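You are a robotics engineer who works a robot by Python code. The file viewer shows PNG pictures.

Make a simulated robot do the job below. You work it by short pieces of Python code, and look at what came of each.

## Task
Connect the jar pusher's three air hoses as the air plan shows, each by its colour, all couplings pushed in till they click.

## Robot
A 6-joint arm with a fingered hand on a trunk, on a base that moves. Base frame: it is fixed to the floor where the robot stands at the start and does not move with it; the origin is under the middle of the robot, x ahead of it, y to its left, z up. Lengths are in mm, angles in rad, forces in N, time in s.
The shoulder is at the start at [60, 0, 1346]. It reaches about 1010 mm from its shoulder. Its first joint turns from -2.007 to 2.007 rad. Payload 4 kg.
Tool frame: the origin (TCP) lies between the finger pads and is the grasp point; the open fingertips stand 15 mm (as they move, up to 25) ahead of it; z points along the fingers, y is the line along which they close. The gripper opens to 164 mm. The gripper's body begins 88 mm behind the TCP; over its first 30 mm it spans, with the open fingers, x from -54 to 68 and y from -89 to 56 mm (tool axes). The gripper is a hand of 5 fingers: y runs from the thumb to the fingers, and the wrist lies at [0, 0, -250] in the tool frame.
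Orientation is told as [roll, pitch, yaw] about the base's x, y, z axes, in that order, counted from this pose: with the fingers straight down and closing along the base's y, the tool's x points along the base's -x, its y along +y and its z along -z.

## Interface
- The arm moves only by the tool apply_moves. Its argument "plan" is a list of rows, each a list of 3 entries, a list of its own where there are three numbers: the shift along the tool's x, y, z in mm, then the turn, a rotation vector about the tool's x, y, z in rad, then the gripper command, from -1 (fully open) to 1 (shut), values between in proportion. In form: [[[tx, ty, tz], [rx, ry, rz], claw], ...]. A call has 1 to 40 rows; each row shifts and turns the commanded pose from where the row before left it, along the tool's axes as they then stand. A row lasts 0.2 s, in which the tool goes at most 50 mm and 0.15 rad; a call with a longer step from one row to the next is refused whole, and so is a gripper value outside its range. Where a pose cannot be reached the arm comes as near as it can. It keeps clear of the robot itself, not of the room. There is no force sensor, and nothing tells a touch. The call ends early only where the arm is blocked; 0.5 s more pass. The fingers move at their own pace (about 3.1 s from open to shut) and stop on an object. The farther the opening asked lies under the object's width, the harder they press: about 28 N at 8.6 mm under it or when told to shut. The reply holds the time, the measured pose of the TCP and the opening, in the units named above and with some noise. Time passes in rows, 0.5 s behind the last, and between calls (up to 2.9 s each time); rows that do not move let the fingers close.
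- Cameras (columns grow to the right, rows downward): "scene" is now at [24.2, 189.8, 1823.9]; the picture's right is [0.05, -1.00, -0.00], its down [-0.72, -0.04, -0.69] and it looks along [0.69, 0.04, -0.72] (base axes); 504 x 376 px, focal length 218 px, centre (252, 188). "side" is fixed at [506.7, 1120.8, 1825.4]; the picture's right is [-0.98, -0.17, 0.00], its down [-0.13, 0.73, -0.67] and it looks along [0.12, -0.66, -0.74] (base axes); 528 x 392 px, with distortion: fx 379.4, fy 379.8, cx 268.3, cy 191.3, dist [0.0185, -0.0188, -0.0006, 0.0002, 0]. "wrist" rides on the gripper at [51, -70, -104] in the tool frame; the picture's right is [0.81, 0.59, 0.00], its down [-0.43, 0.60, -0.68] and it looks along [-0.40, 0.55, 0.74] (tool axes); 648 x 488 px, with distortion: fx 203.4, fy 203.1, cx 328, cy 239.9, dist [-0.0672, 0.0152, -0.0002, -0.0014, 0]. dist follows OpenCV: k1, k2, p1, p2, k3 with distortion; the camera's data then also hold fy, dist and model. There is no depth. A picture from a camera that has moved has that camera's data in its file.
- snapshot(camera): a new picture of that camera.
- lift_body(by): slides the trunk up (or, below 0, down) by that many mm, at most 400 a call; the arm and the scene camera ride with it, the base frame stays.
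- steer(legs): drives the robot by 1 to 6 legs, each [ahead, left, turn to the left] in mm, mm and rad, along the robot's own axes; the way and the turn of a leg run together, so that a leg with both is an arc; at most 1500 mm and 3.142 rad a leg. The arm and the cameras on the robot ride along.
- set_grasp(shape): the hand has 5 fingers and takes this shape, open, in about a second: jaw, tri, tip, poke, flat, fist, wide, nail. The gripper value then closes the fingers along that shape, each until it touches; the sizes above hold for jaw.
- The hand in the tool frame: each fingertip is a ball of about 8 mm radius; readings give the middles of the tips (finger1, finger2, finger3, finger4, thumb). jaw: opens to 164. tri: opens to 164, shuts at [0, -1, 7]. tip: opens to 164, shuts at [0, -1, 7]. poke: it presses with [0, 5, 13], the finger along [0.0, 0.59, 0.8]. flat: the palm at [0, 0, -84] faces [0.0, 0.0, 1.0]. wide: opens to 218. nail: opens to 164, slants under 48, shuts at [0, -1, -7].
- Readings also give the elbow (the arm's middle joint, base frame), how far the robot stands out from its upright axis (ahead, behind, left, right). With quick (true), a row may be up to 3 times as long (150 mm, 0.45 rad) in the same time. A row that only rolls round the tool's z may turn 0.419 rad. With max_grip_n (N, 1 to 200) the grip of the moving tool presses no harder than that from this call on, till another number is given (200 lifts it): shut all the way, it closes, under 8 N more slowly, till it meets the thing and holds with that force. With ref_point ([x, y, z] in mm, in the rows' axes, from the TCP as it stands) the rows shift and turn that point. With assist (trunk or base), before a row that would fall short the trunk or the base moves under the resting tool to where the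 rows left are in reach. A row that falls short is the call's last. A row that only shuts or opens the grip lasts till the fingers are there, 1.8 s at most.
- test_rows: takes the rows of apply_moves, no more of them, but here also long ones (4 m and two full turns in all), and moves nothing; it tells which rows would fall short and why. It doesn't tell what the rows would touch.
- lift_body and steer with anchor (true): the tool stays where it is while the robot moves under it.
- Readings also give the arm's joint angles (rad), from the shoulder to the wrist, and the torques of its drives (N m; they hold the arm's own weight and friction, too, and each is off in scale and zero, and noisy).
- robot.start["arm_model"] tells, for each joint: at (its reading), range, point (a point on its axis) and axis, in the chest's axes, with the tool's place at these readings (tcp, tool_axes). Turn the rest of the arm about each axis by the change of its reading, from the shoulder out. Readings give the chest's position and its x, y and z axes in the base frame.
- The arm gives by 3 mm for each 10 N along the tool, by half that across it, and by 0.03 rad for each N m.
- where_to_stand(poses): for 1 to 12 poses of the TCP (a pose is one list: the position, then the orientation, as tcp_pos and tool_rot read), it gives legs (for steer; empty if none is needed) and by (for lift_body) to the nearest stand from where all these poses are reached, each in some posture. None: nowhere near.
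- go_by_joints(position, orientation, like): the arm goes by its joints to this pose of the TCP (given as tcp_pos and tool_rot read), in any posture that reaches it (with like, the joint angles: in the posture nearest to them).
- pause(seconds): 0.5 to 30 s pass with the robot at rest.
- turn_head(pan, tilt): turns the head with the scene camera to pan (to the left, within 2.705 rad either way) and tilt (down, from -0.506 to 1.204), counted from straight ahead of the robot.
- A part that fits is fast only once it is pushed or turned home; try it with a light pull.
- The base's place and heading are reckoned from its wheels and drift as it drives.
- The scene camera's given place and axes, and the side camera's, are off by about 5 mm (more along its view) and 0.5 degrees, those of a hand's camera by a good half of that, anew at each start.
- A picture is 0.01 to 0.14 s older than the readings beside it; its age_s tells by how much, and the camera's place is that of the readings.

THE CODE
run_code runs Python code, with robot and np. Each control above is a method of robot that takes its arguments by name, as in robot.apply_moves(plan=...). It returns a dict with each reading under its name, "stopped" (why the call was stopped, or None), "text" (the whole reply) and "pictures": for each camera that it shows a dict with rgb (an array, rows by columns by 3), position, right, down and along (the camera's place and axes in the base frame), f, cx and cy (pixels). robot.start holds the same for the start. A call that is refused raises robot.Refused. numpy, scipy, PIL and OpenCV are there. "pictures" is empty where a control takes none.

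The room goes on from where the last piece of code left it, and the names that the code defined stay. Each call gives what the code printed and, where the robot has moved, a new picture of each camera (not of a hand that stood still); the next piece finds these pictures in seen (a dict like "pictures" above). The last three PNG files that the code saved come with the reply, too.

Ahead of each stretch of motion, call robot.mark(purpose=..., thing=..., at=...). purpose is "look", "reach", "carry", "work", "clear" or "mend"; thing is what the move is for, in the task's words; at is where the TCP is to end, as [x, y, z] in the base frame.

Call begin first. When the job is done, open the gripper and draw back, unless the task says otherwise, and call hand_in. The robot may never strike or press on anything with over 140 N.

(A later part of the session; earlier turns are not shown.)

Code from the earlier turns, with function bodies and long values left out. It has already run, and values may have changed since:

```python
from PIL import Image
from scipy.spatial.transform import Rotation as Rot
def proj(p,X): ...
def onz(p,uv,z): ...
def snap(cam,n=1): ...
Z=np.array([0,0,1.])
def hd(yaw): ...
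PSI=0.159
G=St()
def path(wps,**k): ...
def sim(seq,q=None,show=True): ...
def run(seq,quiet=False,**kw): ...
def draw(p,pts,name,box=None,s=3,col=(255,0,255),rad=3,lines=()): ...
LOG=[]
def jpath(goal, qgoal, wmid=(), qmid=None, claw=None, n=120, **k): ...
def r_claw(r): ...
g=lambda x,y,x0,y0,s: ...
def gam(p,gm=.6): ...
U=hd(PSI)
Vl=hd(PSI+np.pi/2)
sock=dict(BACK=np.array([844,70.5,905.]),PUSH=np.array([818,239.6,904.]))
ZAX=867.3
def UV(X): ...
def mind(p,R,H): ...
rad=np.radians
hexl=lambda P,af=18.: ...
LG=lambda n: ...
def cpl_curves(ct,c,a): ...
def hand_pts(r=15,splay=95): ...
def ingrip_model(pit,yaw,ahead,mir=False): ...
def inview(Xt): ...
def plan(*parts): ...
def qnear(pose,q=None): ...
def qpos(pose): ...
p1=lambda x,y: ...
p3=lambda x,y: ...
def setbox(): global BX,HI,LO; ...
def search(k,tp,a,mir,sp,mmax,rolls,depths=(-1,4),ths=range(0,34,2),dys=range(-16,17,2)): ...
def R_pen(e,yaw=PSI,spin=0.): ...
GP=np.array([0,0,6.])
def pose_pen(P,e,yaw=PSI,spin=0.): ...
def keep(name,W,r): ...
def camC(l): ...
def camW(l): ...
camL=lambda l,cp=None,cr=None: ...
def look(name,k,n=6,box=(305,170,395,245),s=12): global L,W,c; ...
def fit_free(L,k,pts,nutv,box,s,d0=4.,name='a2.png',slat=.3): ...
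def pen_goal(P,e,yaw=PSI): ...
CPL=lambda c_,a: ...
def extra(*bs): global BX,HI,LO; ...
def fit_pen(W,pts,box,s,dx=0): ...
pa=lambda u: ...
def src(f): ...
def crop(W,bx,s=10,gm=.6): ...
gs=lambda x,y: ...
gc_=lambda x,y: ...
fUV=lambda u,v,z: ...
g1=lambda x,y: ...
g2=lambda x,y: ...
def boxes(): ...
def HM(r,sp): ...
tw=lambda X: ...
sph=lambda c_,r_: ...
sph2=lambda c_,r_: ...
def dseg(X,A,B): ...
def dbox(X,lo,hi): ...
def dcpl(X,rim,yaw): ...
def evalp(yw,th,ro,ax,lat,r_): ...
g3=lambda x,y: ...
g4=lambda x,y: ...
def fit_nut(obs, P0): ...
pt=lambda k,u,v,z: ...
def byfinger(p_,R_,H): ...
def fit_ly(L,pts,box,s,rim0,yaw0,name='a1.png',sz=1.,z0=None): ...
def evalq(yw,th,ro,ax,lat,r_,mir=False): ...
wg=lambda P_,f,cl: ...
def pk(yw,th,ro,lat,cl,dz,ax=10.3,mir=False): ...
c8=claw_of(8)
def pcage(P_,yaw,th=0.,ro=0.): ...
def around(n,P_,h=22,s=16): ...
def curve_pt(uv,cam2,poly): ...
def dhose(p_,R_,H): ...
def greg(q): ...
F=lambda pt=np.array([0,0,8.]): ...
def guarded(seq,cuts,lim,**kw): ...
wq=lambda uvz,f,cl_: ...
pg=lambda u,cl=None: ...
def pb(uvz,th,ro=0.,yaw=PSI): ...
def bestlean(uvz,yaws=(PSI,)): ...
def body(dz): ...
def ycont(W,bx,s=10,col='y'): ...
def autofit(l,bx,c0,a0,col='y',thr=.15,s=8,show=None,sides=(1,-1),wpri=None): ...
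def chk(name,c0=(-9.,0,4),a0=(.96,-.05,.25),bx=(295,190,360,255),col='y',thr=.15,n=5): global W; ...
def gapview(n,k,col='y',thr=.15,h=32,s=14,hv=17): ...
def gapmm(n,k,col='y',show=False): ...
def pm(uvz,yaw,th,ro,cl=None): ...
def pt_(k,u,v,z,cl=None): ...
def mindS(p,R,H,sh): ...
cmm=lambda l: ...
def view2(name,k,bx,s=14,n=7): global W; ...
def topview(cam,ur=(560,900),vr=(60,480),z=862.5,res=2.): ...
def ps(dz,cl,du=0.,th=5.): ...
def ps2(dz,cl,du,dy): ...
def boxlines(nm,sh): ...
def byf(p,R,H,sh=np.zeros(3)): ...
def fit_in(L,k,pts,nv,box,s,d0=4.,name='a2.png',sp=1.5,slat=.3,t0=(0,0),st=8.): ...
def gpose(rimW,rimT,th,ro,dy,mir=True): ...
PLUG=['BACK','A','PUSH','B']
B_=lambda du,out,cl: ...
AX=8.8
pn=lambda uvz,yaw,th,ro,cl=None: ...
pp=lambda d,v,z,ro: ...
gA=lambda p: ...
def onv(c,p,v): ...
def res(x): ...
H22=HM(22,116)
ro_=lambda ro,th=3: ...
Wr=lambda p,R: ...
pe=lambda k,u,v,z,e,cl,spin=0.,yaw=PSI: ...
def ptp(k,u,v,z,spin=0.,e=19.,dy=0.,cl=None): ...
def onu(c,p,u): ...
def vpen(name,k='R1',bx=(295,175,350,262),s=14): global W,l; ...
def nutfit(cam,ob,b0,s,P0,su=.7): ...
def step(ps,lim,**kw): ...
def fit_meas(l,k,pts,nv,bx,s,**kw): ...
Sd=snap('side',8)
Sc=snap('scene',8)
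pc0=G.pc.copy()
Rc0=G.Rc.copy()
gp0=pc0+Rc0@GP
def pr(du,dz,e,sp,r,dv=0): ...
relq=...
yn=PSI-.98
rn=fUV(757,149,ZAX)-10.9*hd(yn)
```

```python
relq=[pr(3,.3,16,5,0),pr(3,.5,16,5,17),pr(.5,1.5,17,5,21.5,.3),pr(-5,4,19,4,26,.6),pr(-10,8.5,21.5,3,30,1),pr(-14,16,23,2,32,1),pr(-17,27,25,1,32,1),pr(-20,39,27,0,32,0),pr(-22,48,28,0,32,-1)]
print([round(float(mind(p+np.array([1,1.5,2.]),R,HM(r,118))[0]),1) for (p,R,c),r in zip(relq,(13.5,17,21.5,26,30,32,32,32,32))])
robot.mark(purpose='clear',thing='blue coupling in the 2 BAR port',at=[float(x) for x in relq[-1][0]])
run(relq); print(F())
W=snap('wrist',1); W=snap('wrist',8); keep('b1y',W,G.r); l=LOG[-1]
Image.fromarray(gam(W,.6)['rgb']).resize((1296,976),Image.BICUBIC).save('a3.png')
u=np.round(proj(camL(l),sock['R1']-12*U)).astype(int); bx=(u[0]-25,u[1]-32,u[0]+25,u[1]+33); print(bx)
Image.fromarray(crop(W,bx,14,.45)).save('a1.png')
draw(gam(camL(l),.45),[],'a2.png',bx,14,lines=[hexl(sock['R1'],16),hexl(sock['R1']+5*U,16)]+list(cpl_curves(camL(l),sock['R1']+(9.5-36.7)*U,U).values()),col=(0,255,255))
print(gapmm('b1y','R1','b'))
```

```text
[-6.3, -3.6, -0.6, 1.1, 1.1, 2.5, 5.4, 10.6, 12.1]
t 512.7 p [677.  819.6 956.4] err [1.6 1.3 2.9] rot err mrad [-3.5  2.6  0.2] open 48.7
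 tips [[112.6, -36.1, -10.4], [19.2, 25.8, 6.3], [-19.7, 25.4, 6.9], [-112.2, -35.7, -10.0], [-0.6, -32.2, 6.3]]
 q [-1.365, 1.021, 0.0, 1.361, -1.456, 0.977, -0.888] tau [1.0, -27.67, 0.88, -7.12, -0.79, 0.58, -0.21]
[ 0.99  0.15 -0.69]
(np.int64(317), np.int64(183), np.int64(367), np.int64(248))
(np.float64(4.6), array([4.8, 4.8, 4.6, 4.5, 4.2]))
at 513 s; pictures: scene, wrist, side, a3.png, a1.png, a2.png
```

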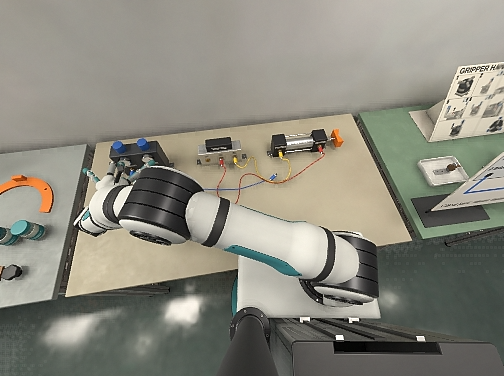

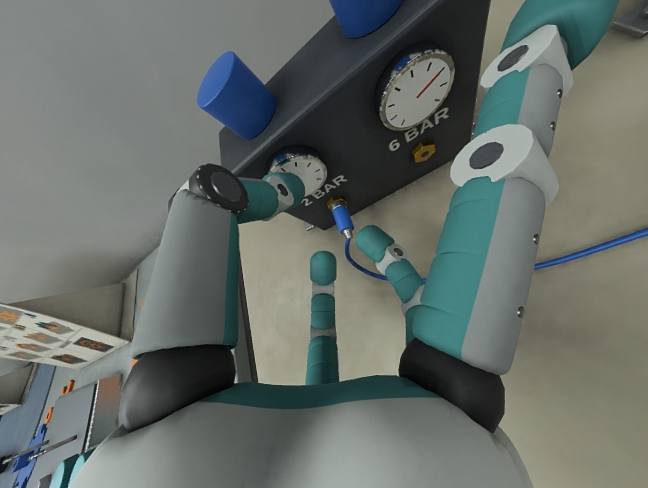

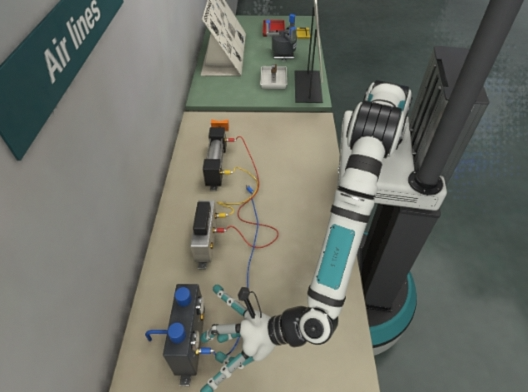

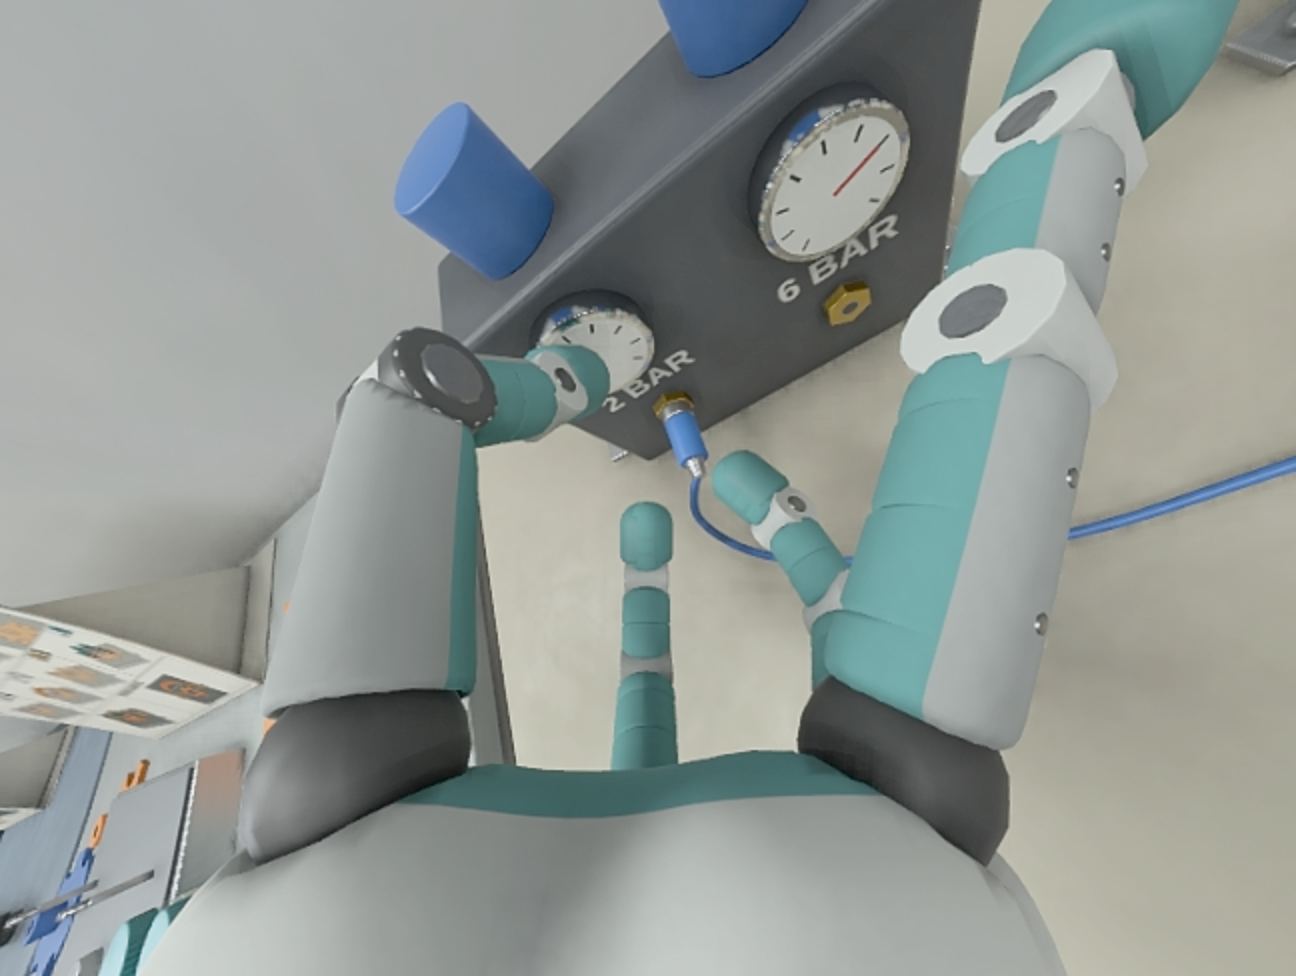

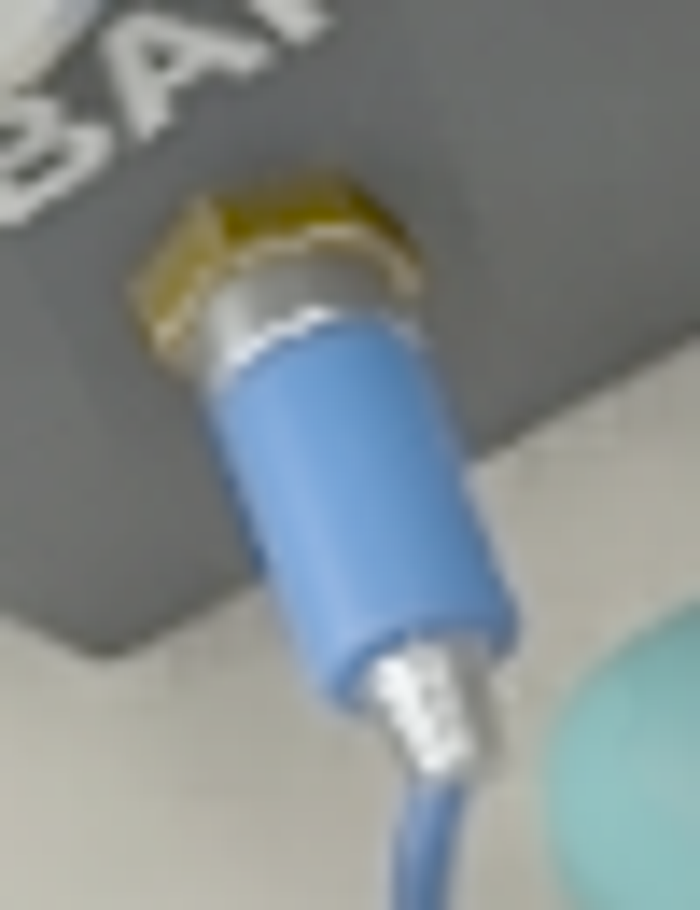

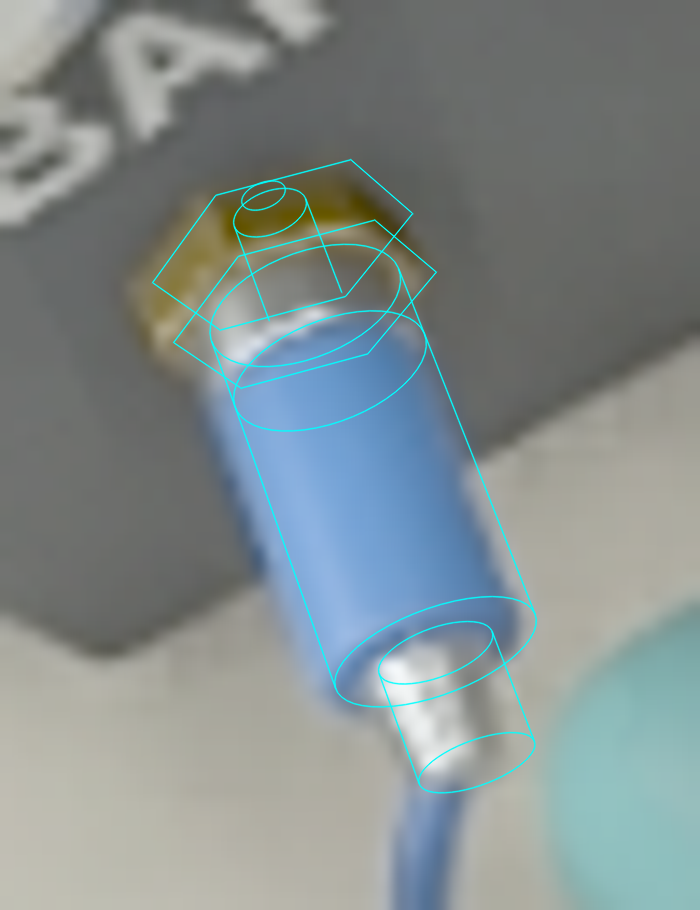

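```python
pts={'s':[(195,345),(218,430),(262,560),(312,680),(400,290),(435,390),(475,500),(512,600)],'front':[(232,378),(290,340),(350,320),(395,330)],'rim':[(325,705),(350,715),(515,640),(360,645),(430,612)],'collar':[(215,290),(270,258),(330,245)]}
nv={(0,0):(222,265),(1,0):(155,352),(4,0):(422,280),(5,0):(358,230),(0,5):(200,203),(5,5):(335,170),(1,5):(130,290)}
c_,a_,P_=fit_in(l,'R1',pts,nv,bx,14,d0=9,name='a1.png'); print(UV(P_))
MIR=True
goal=pk(yn,5,0,0,r_claw(20),42,ax=AX,mir=True); qg=qnear(goal[:2],np.array([-.3,.5,2.2,-.2,.4,-.25])); print(qg,G.q)
Wr=lambda p,R:UV(p-250*R[:,2]); print(Wr(G.pc,G.Rc),Wr(*goal[:2]))
for mid in ([(590,600,1130),(670,330,1200)],[(600,560,1150),(680,320,1205)]):
    seq=jpath(goal[:2],qg,wmid=[fUV(*m) for m in mid],claw=r_claw(20),v=42,w=.14,ramp=2)
    Q=sim(seq); print([(int(mind(p,R,H22)[0]),mind(p,R,H22)[1]) for p,R,c in seq]); print(np.round([UV(s[0]) for s in seq[::2]]).tolist())
```

```text
b1y depth 9.8 dir [-0.51  0.86] shift [-0.71  0.88  1.14] rim tool [-0.97 35.63 41.1 ] a tool [ 0.01 -0.48  0.88] cost 5.7
[842.89 701.88 903.14]
[-0.29  0.39  2.26 -0.18  0.46 -0.3 ] [-1.36  1.02  1.36 -1.46  0.98 -0.89]
[ 575.68  701.02 1070.85] [ 744.14  169.98 1166.32]
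rows 22 end q [-0.3   0.39  2.26 -0.17  0.46 -0.3 ] min margins [0.59 0.58 0.24 1.41 0.44 2.11] max step [0.07 0.09 0.12 0.08 0.03 0.03]
[(19, 'th/gauge'), (28, 'th/gauge'), (22, 'f4/gauge'), (22, 'f4/gauge'), (16, 'f4/gauge'), (19, 'f4/reg'), (44, 'f4/reg'), (74, 'f4/valve'), (45, 'f4/sol'), (32, 'f4/sol'), (32, 'f4/sol'), (32, 'f4/sol'), (43, 'f4/sol'), (64, 'f4/valve'), (78, 'f2/table'), (62, 'f4/PUSHcap'), (49, 'f4/PUSHcap'), (47, 'f4/PUSHcap'), (46, 'f4/cplPUSH'), (49, 'f4/cplPUSH'), (43, 'f2/table'), (38, 'f3/cplPUSH')]
[[794.0, 687.0, 954.0], [781.0, 619.0, 959.0], [765.0, 537.0, 960.0], [747.0, 456.0, 962.0], [733.0, 388.0, 965.0], [724.0, 333.0, 967.0], [719.0, 288.0, 965.0], [718.0, 250.0, 959.0], [724.0, 216.0, 949.0], [736.0, 184.0, 935.0], [752.0, 157.0, 920.0]]
rows 22 end q [-0.3   0.39  2.26 -0.17  0.46 -0.3 ] min margins [0.59 0.58 0.25 1.41 0.44 2.11] max step [0.07 0.09 0.12 0.08 0.03 0.03]
[(19, 'th/gauge'), (28, 'th/gauge'), (22, 'f4/gauge'), (22, 'f4/gauge'), (19, 'f4/gauge'), (20, 'f4/reg'), (44, 'f4/reg'), (77, 'f4/valve'), (47, 'f4/sol'), (33, 'f4/sol'), (33, 'f4/sol'), (33, 'f4/sol'), (41, 'f4/sol'), (66, 'f4/valve'), (75, 'f3/cplB'), (65, 'f4/PUSHcap'), (49, 'f4/PUSHcap'), (45, 'f4/PUSHcap'), (45, 'f4/PUSHcap'), (48, 'f4/rod'), (44, 'f2/table'), (38, 'f3/cplPUSH')]
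[[794.0, 687.0, 954.0], [783.0, 619.0, 960.0], [767.0, 537.0, 965.0], [750.0, 458.0, 966.0], [737.0, 391.0, 968.0], [730.0, 337.0, 970.0], [727.0, 292.0, 969.0], [728.0, 254.0, 965.0], [732.0, 218.0, 954.0], [741.0, 185.0, 938.0], [753.0, 157.0, 921.0]]
at 513 s; pictures: a1.png
```

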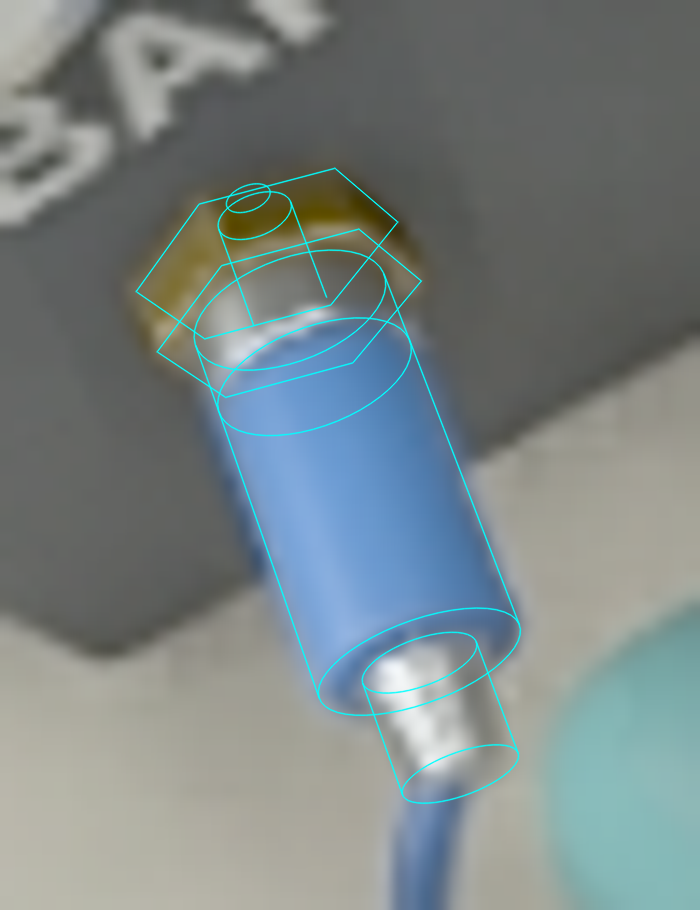

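```python
sock['R1']=P_.copy(); setbox()
robot.mark(purpose='reach',thing='free coupling of the blue hose',at=[float(x) for x in pk(yn,5,0,0,c8,-4,ax=AX,mir=True)[0]])
run(seq); print(F())
W=snap('wrist',1); W=snap('wrist',6); keep('b2a',W,G.r); l=LOG[-1]
Image.fromarray(gam(W,.7)['rgb']).resize((1296,976),Image.BICUBIC).save('a3.png')
u=np.round(proj(camL(l),rn+12*hd(yn))).astype(int); bx=(u[0]-55,u[1]-45,u[0]+55,u[1]+45); print(bx)
Image.fromarray(crop(W,bx,12,.7)).save('a1.png')
draw(gam(camL(l),.7),[],'a2.png',bx,12,lines=list(cpl_curves(camL(l),rn,hd(yn)).values()),col=(0,255,255))
```

```text
t 517.6 p [723.6 270.6 922. ] err [0.9 0.9 4.7] rot err mrad [-1.8  3.8 -5.3] open 25.5
 tips [[109.2, -35.4, -7.0], [9.7, 13.4, 4.8], [-10.4, 15.1, 5.3], [-112.2, -35.7, -10.0], [0.5, -18.2, 5.4]]
 q [-0.3, 0.375, 0.0, 2.257, -0.171, 0.48, -0.293] tau [0.26, -16.89, 1.18, -4.52, -0.19, -0.21, -0.19]
[-0.06 -0.68  0.32]
(np.int64(268), np.int64(149), np.int64(378), np.int64(239))
at 518 s; pictures: scene, wrist, side, a3.png, a1.png, a2.png
```

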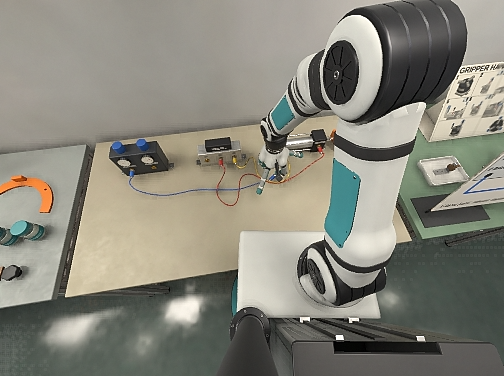

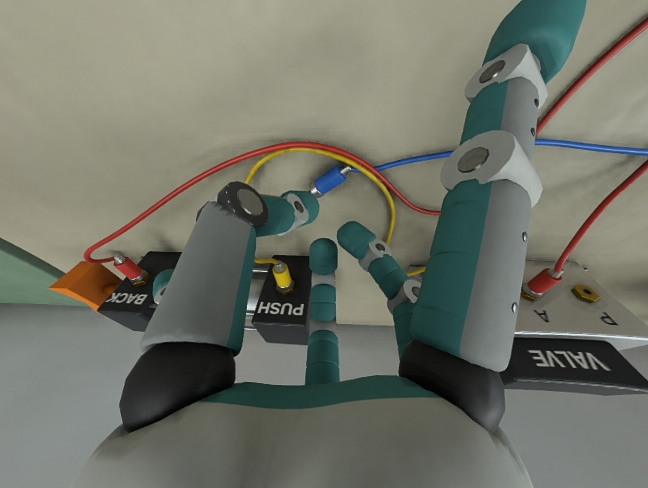

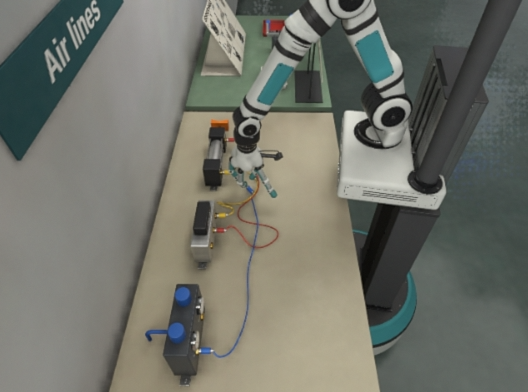

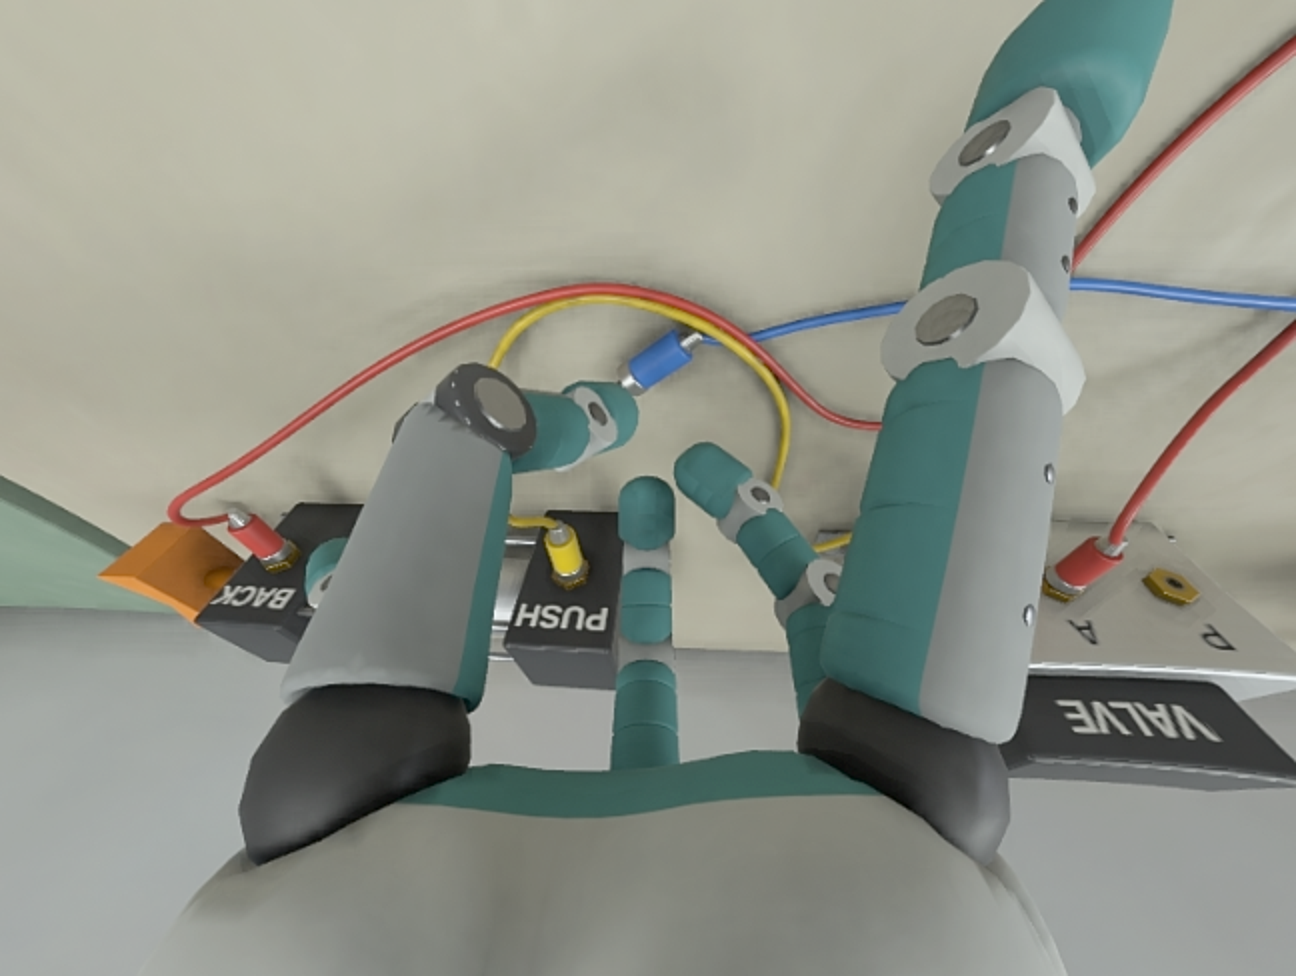

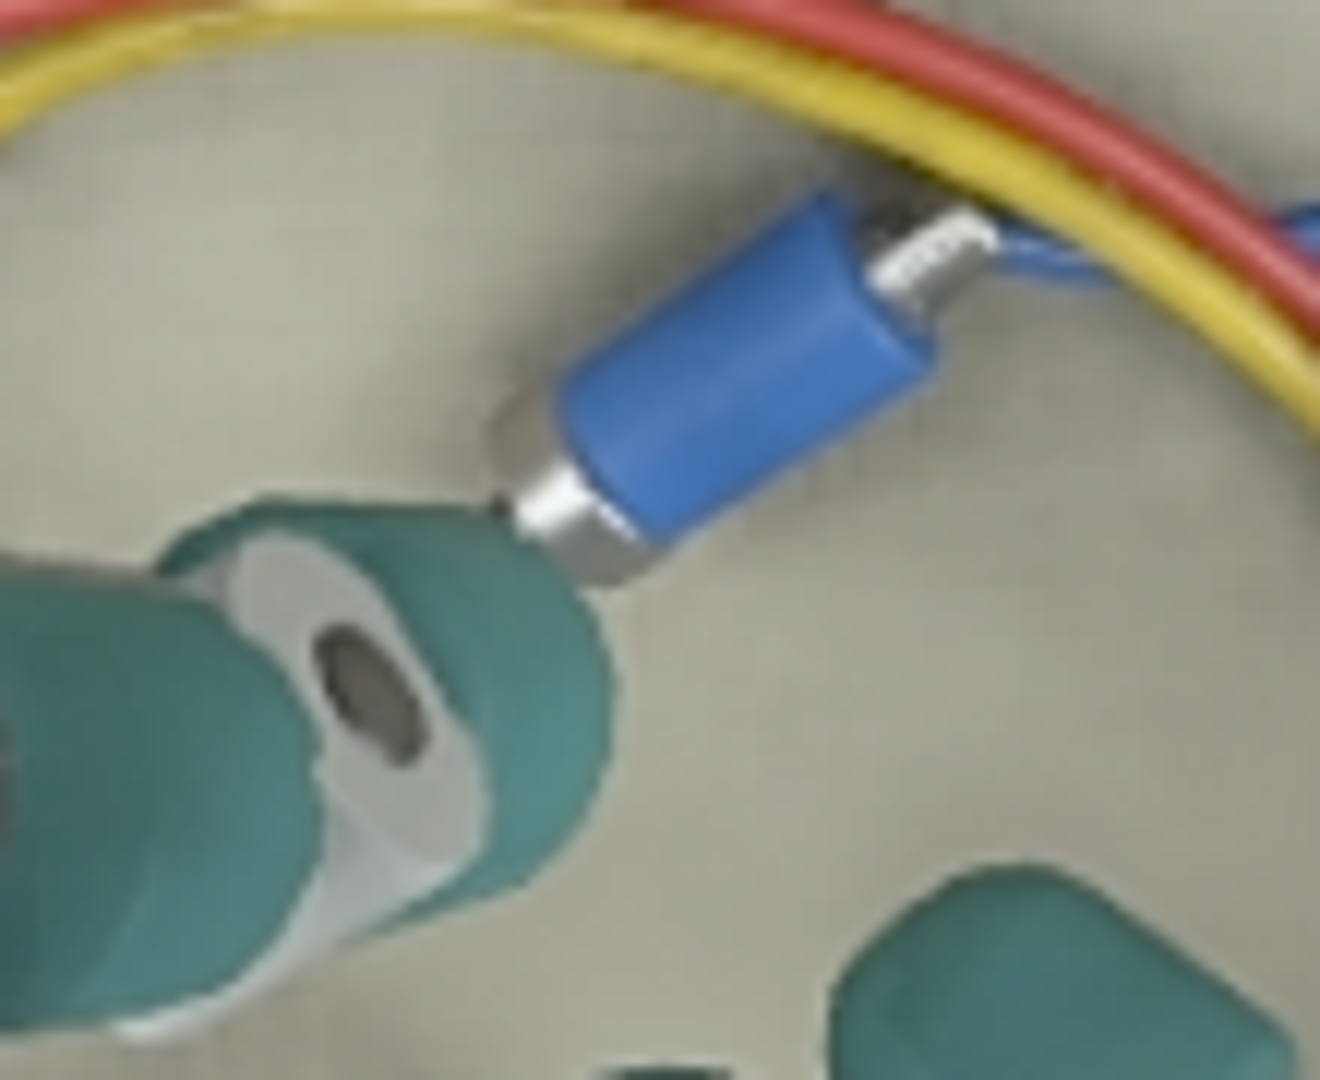

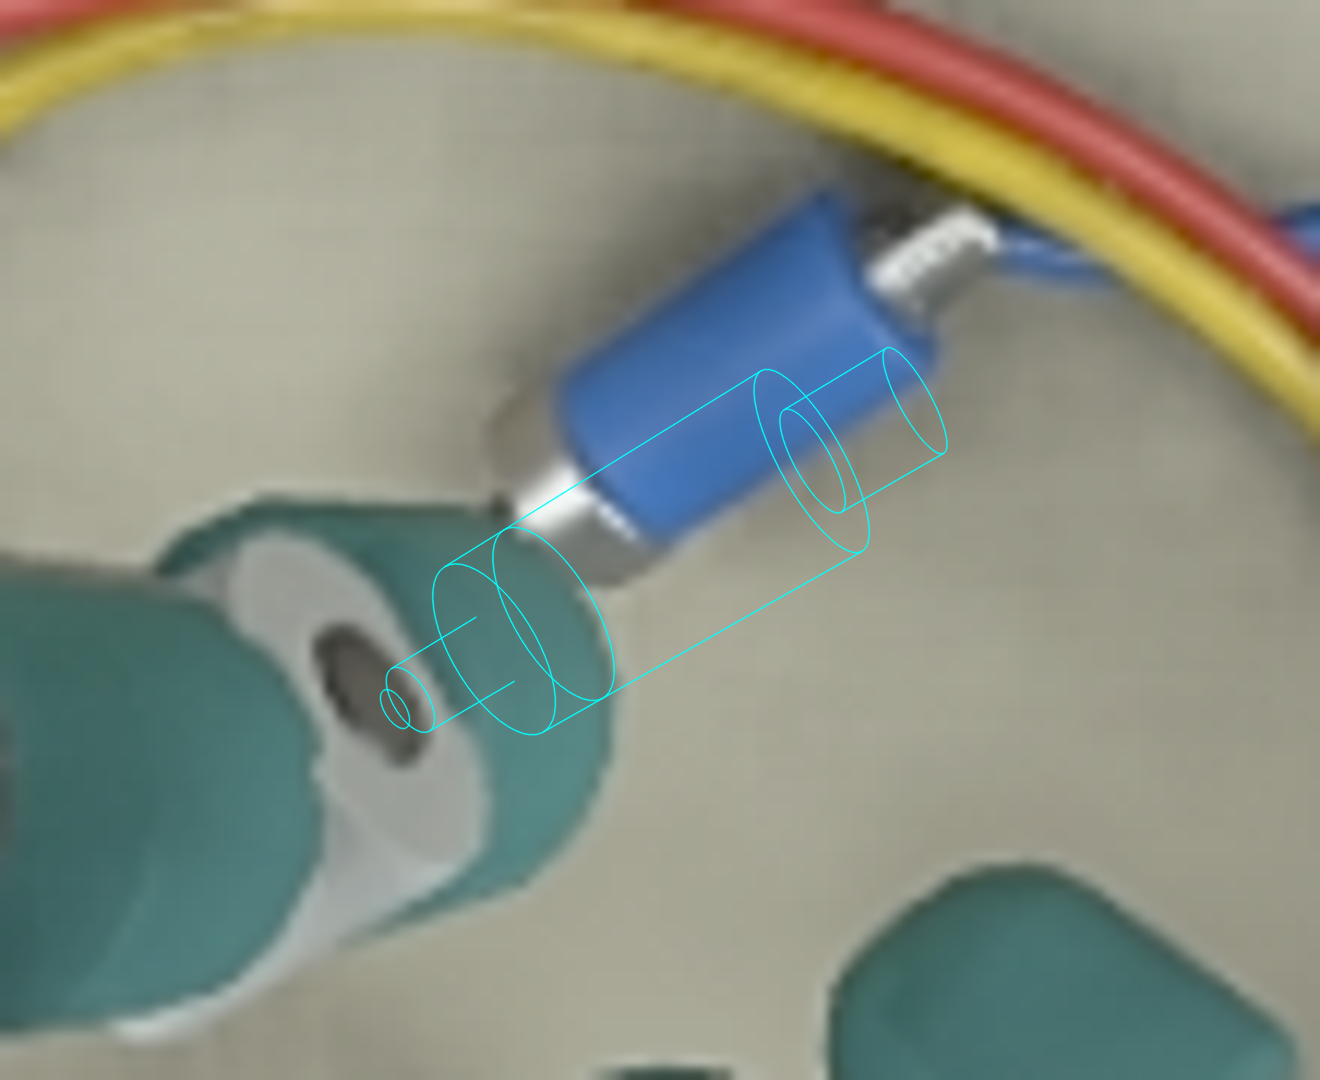

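```python
pts={'s':[(505,400),(570,368),(700,275),(815,190),(630,578),(700,523),(820,443),(925,375)],'front':[(556,410),(580,470),(640,535)],'rim':[(835,195),(860,255),(895,305),(935,345)],'collar':[(487,440),(497,490),(600,585)]}
rn,yn=fit_ly(l,pts,bx,12,rn+8*hd(yn-2),yn,name='a1.png',z0=ZAX-1.5); print(np.degrees(yn-PSI))
cam=camL(l); a_=hd(yn); n_=hd(yn+np.pi/2)
for p,z in [((100,85),861.5),((400,15),861.5),((600,32),862.5),((800,100),864),((1000,180),865),((1150,280),866),((1310,400),865)]:
    X=onz(cam,g(*p,bx[0],bx[1],12),z); print(UV(X),'ax',round(float((X-rn)@a_),1),'left',round(float((X-rn)@n_),1))
print(UV(G.p-G.pc))
```

```text
rim [705.3  276.98 863.81] uv [740.25 161.82 863.81] yaw -0.783 cost 19.7
-53.957599888474014
[727.61 113.56 861.5 ] ax 31.6 left -38.6
[723.59 133.09 861.5 ] ax 13.4 left -30.4
[724.4  145.35 862.5 ] ax 4.0 left -22.5
[728.06 157.42 864.  ] ax -3.6 left -12.5
[732.68 169.64 865.  ] ax -10.8 left -1.5
[738.73 179.19 866.  ] ax -14.9 left 9.0
[747.53 190.34 865.  ] ax -18.8 left 22.7
[1.04 0.74 4.74]
at 518 s; pictures: a1.png
```

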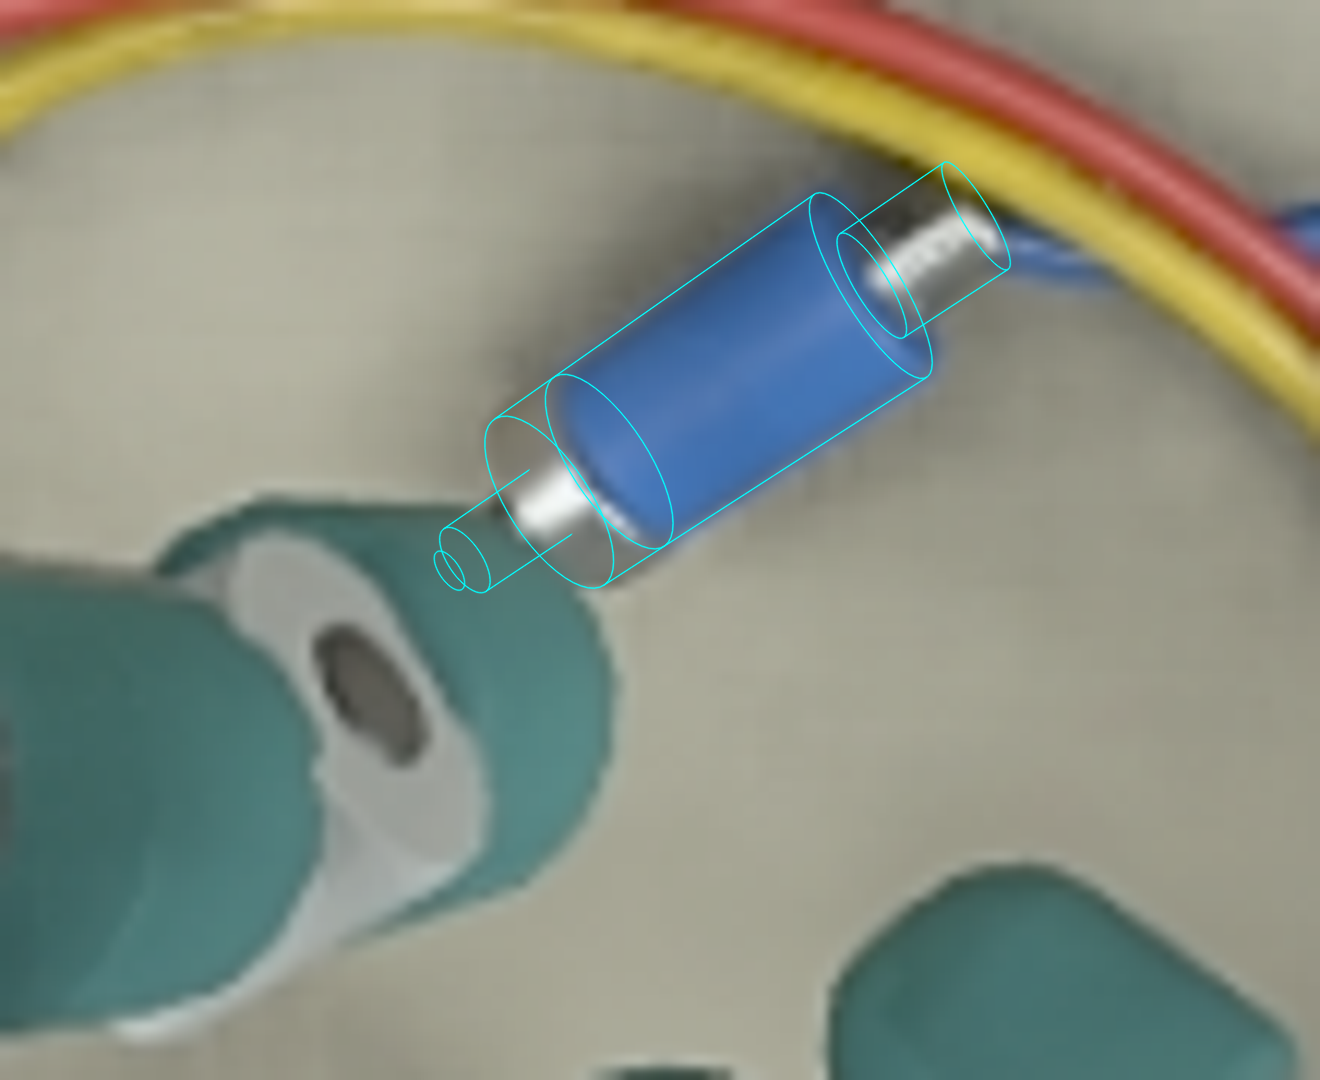

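```python
rn=np.array([rn[0],rn[1],ZAX]); AX2=11.3
run(path([pk(yn,5,0,2.5,r_claw(20),11,ax=AX2,mir=True)],v=14,w=.08,ramp=1)); print(F())
W=snap('wrist',1); W=snap('wrist',6); keep('b2b',W,G.r); l=LOG[-1]
bx=(280,165,380,245)
Image.fromarray(crop(W,bx,12,.7)).save('a1.png')
draw(gam(camL(l),.7),[],'a2.png',bx,12,lines=list(cpl_curves(camL(l),rn-3*Z,hd(yn)).values()),col=(0,255,255))
```

```text
t 518.8 p [717.6 274.5 891. ] err [2.3 2.5 4.7] rot err mrad [-5.5  1.6  3.3] open 22.8
 tips [[110.4, -34.8, -7.3], [11.1, 15.2, 5.6], [-10.7, 16.4, 7.4], [-113.1, -36.4, -10.1], [0.5, -20.0, 6.9]]
 q [-0.316, 0.447, 0.0, 2.269, -0.216, 0.396, -0.278] tau [-0.07, -16.92, 1.17, -4.25, 0.01, -0.05, -0.21]
[-0.82  0.5   0.84]
at 519 s; pictures: scene, wrist, side, a1.png, a2.png
```

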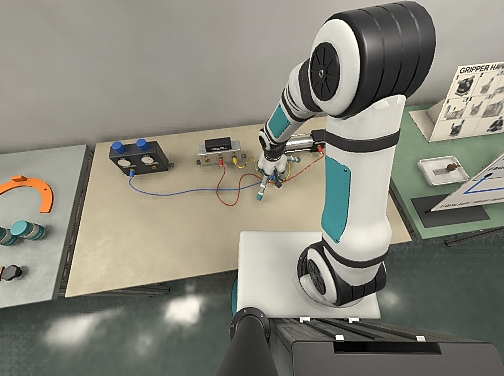

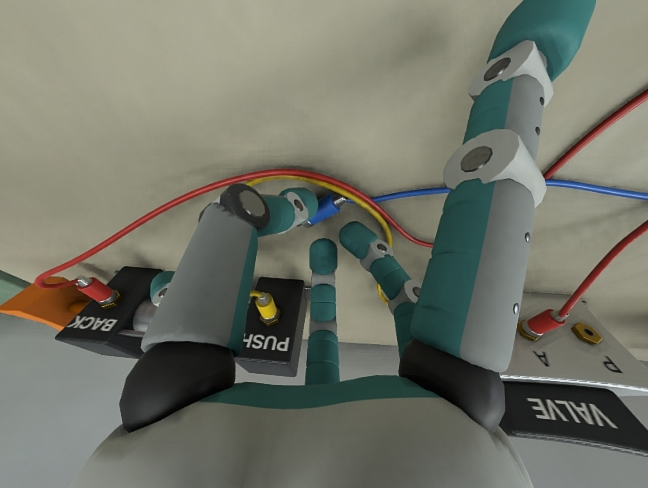

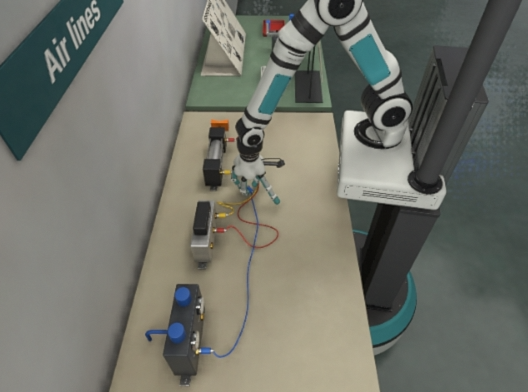

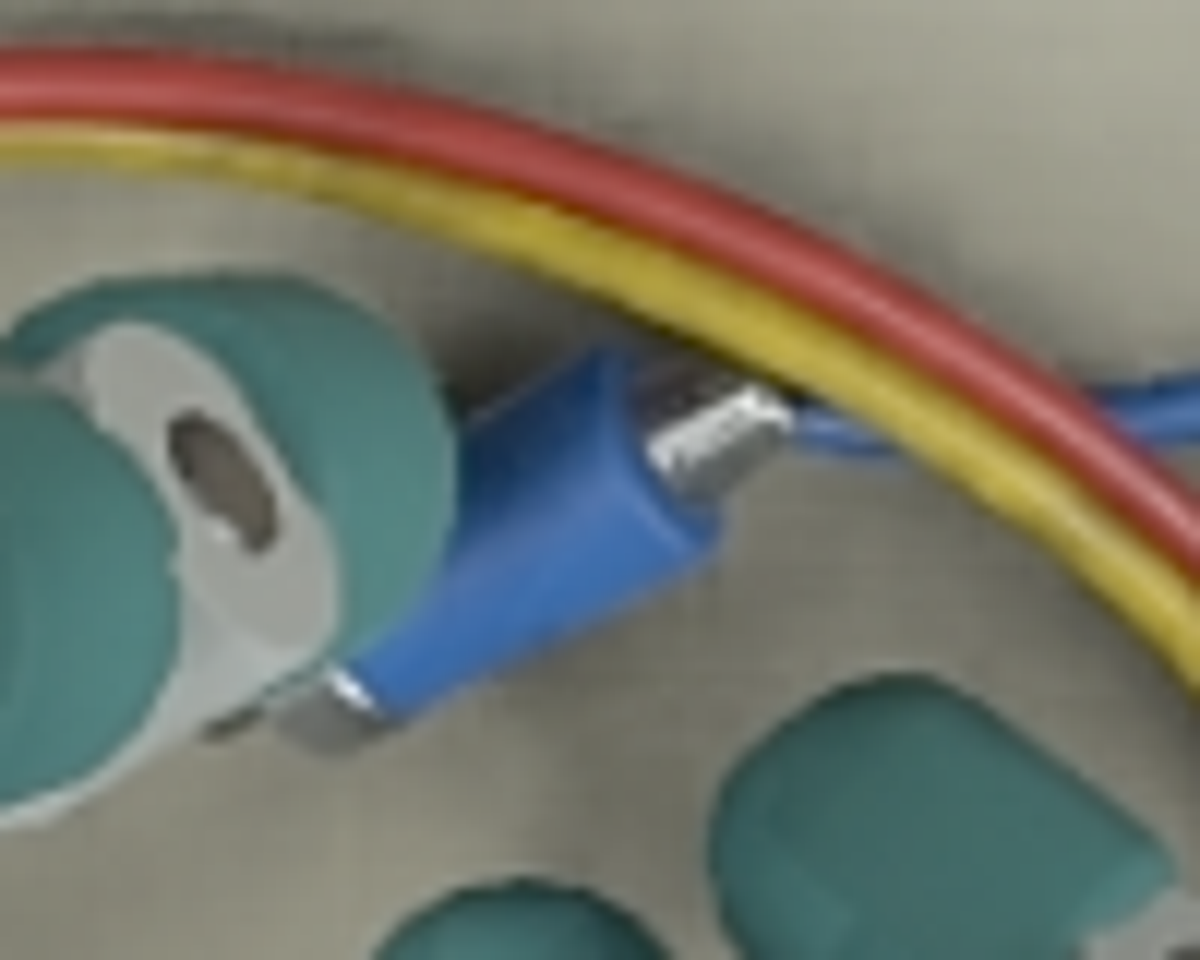

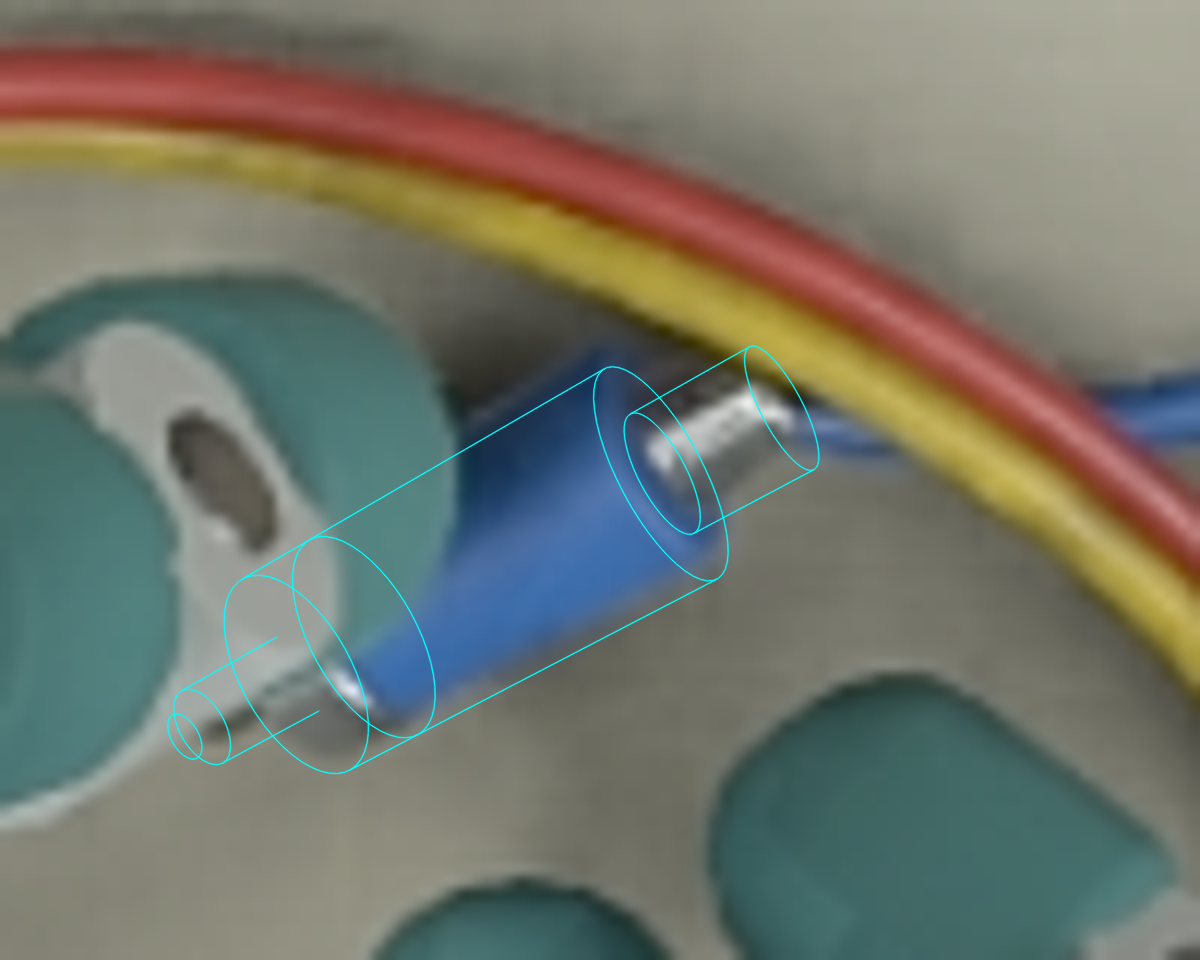

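```python
rn=rn-1.6*hd(yn+np.pi/2)
run(path([pk(yn,5,0,2.3,r_claw(20),-4.8,ax=AX2,mir=True)],v=8,w=.08,ramp=1)); print(F())
W=snap('wrist',1); W=snap('wrist',6); keep('b2c',W,G.r); l=LOG[-1]
bx=(280,175,380,255)
Image.fromarray(crop(W,bx,12,.7)).save('a1.png')
Image.fromarray(gam(W,.7)['rgb']).resize((1296,976),Image.BICUBIC).save('a3.png')
```

```text
t 519.9 p [717.1 271.2 875.6] err [3.1 0.5 5.1] rot err mrad [-5.5  1.6  2.3] open 22.9
 tips [[110.4, -34.8, -7.3], [11.1, 15.2, 5.6], [-10.7, 16.4, 7.4], [-113.1, -36.4, -10.1], [0.5, -20.0, 6.9]]
 q [-0.314, 0.487, 0.0, 2.265, -0.234, 0.36, -0.26] tau [0.35, -14.83, 0.79, -3.18, 0.05, -0.13, -0.14]
[-0.1   0.02 -5.75]
at 520 s; pictures: scene, wrist, side, a1.png, a3.png
```

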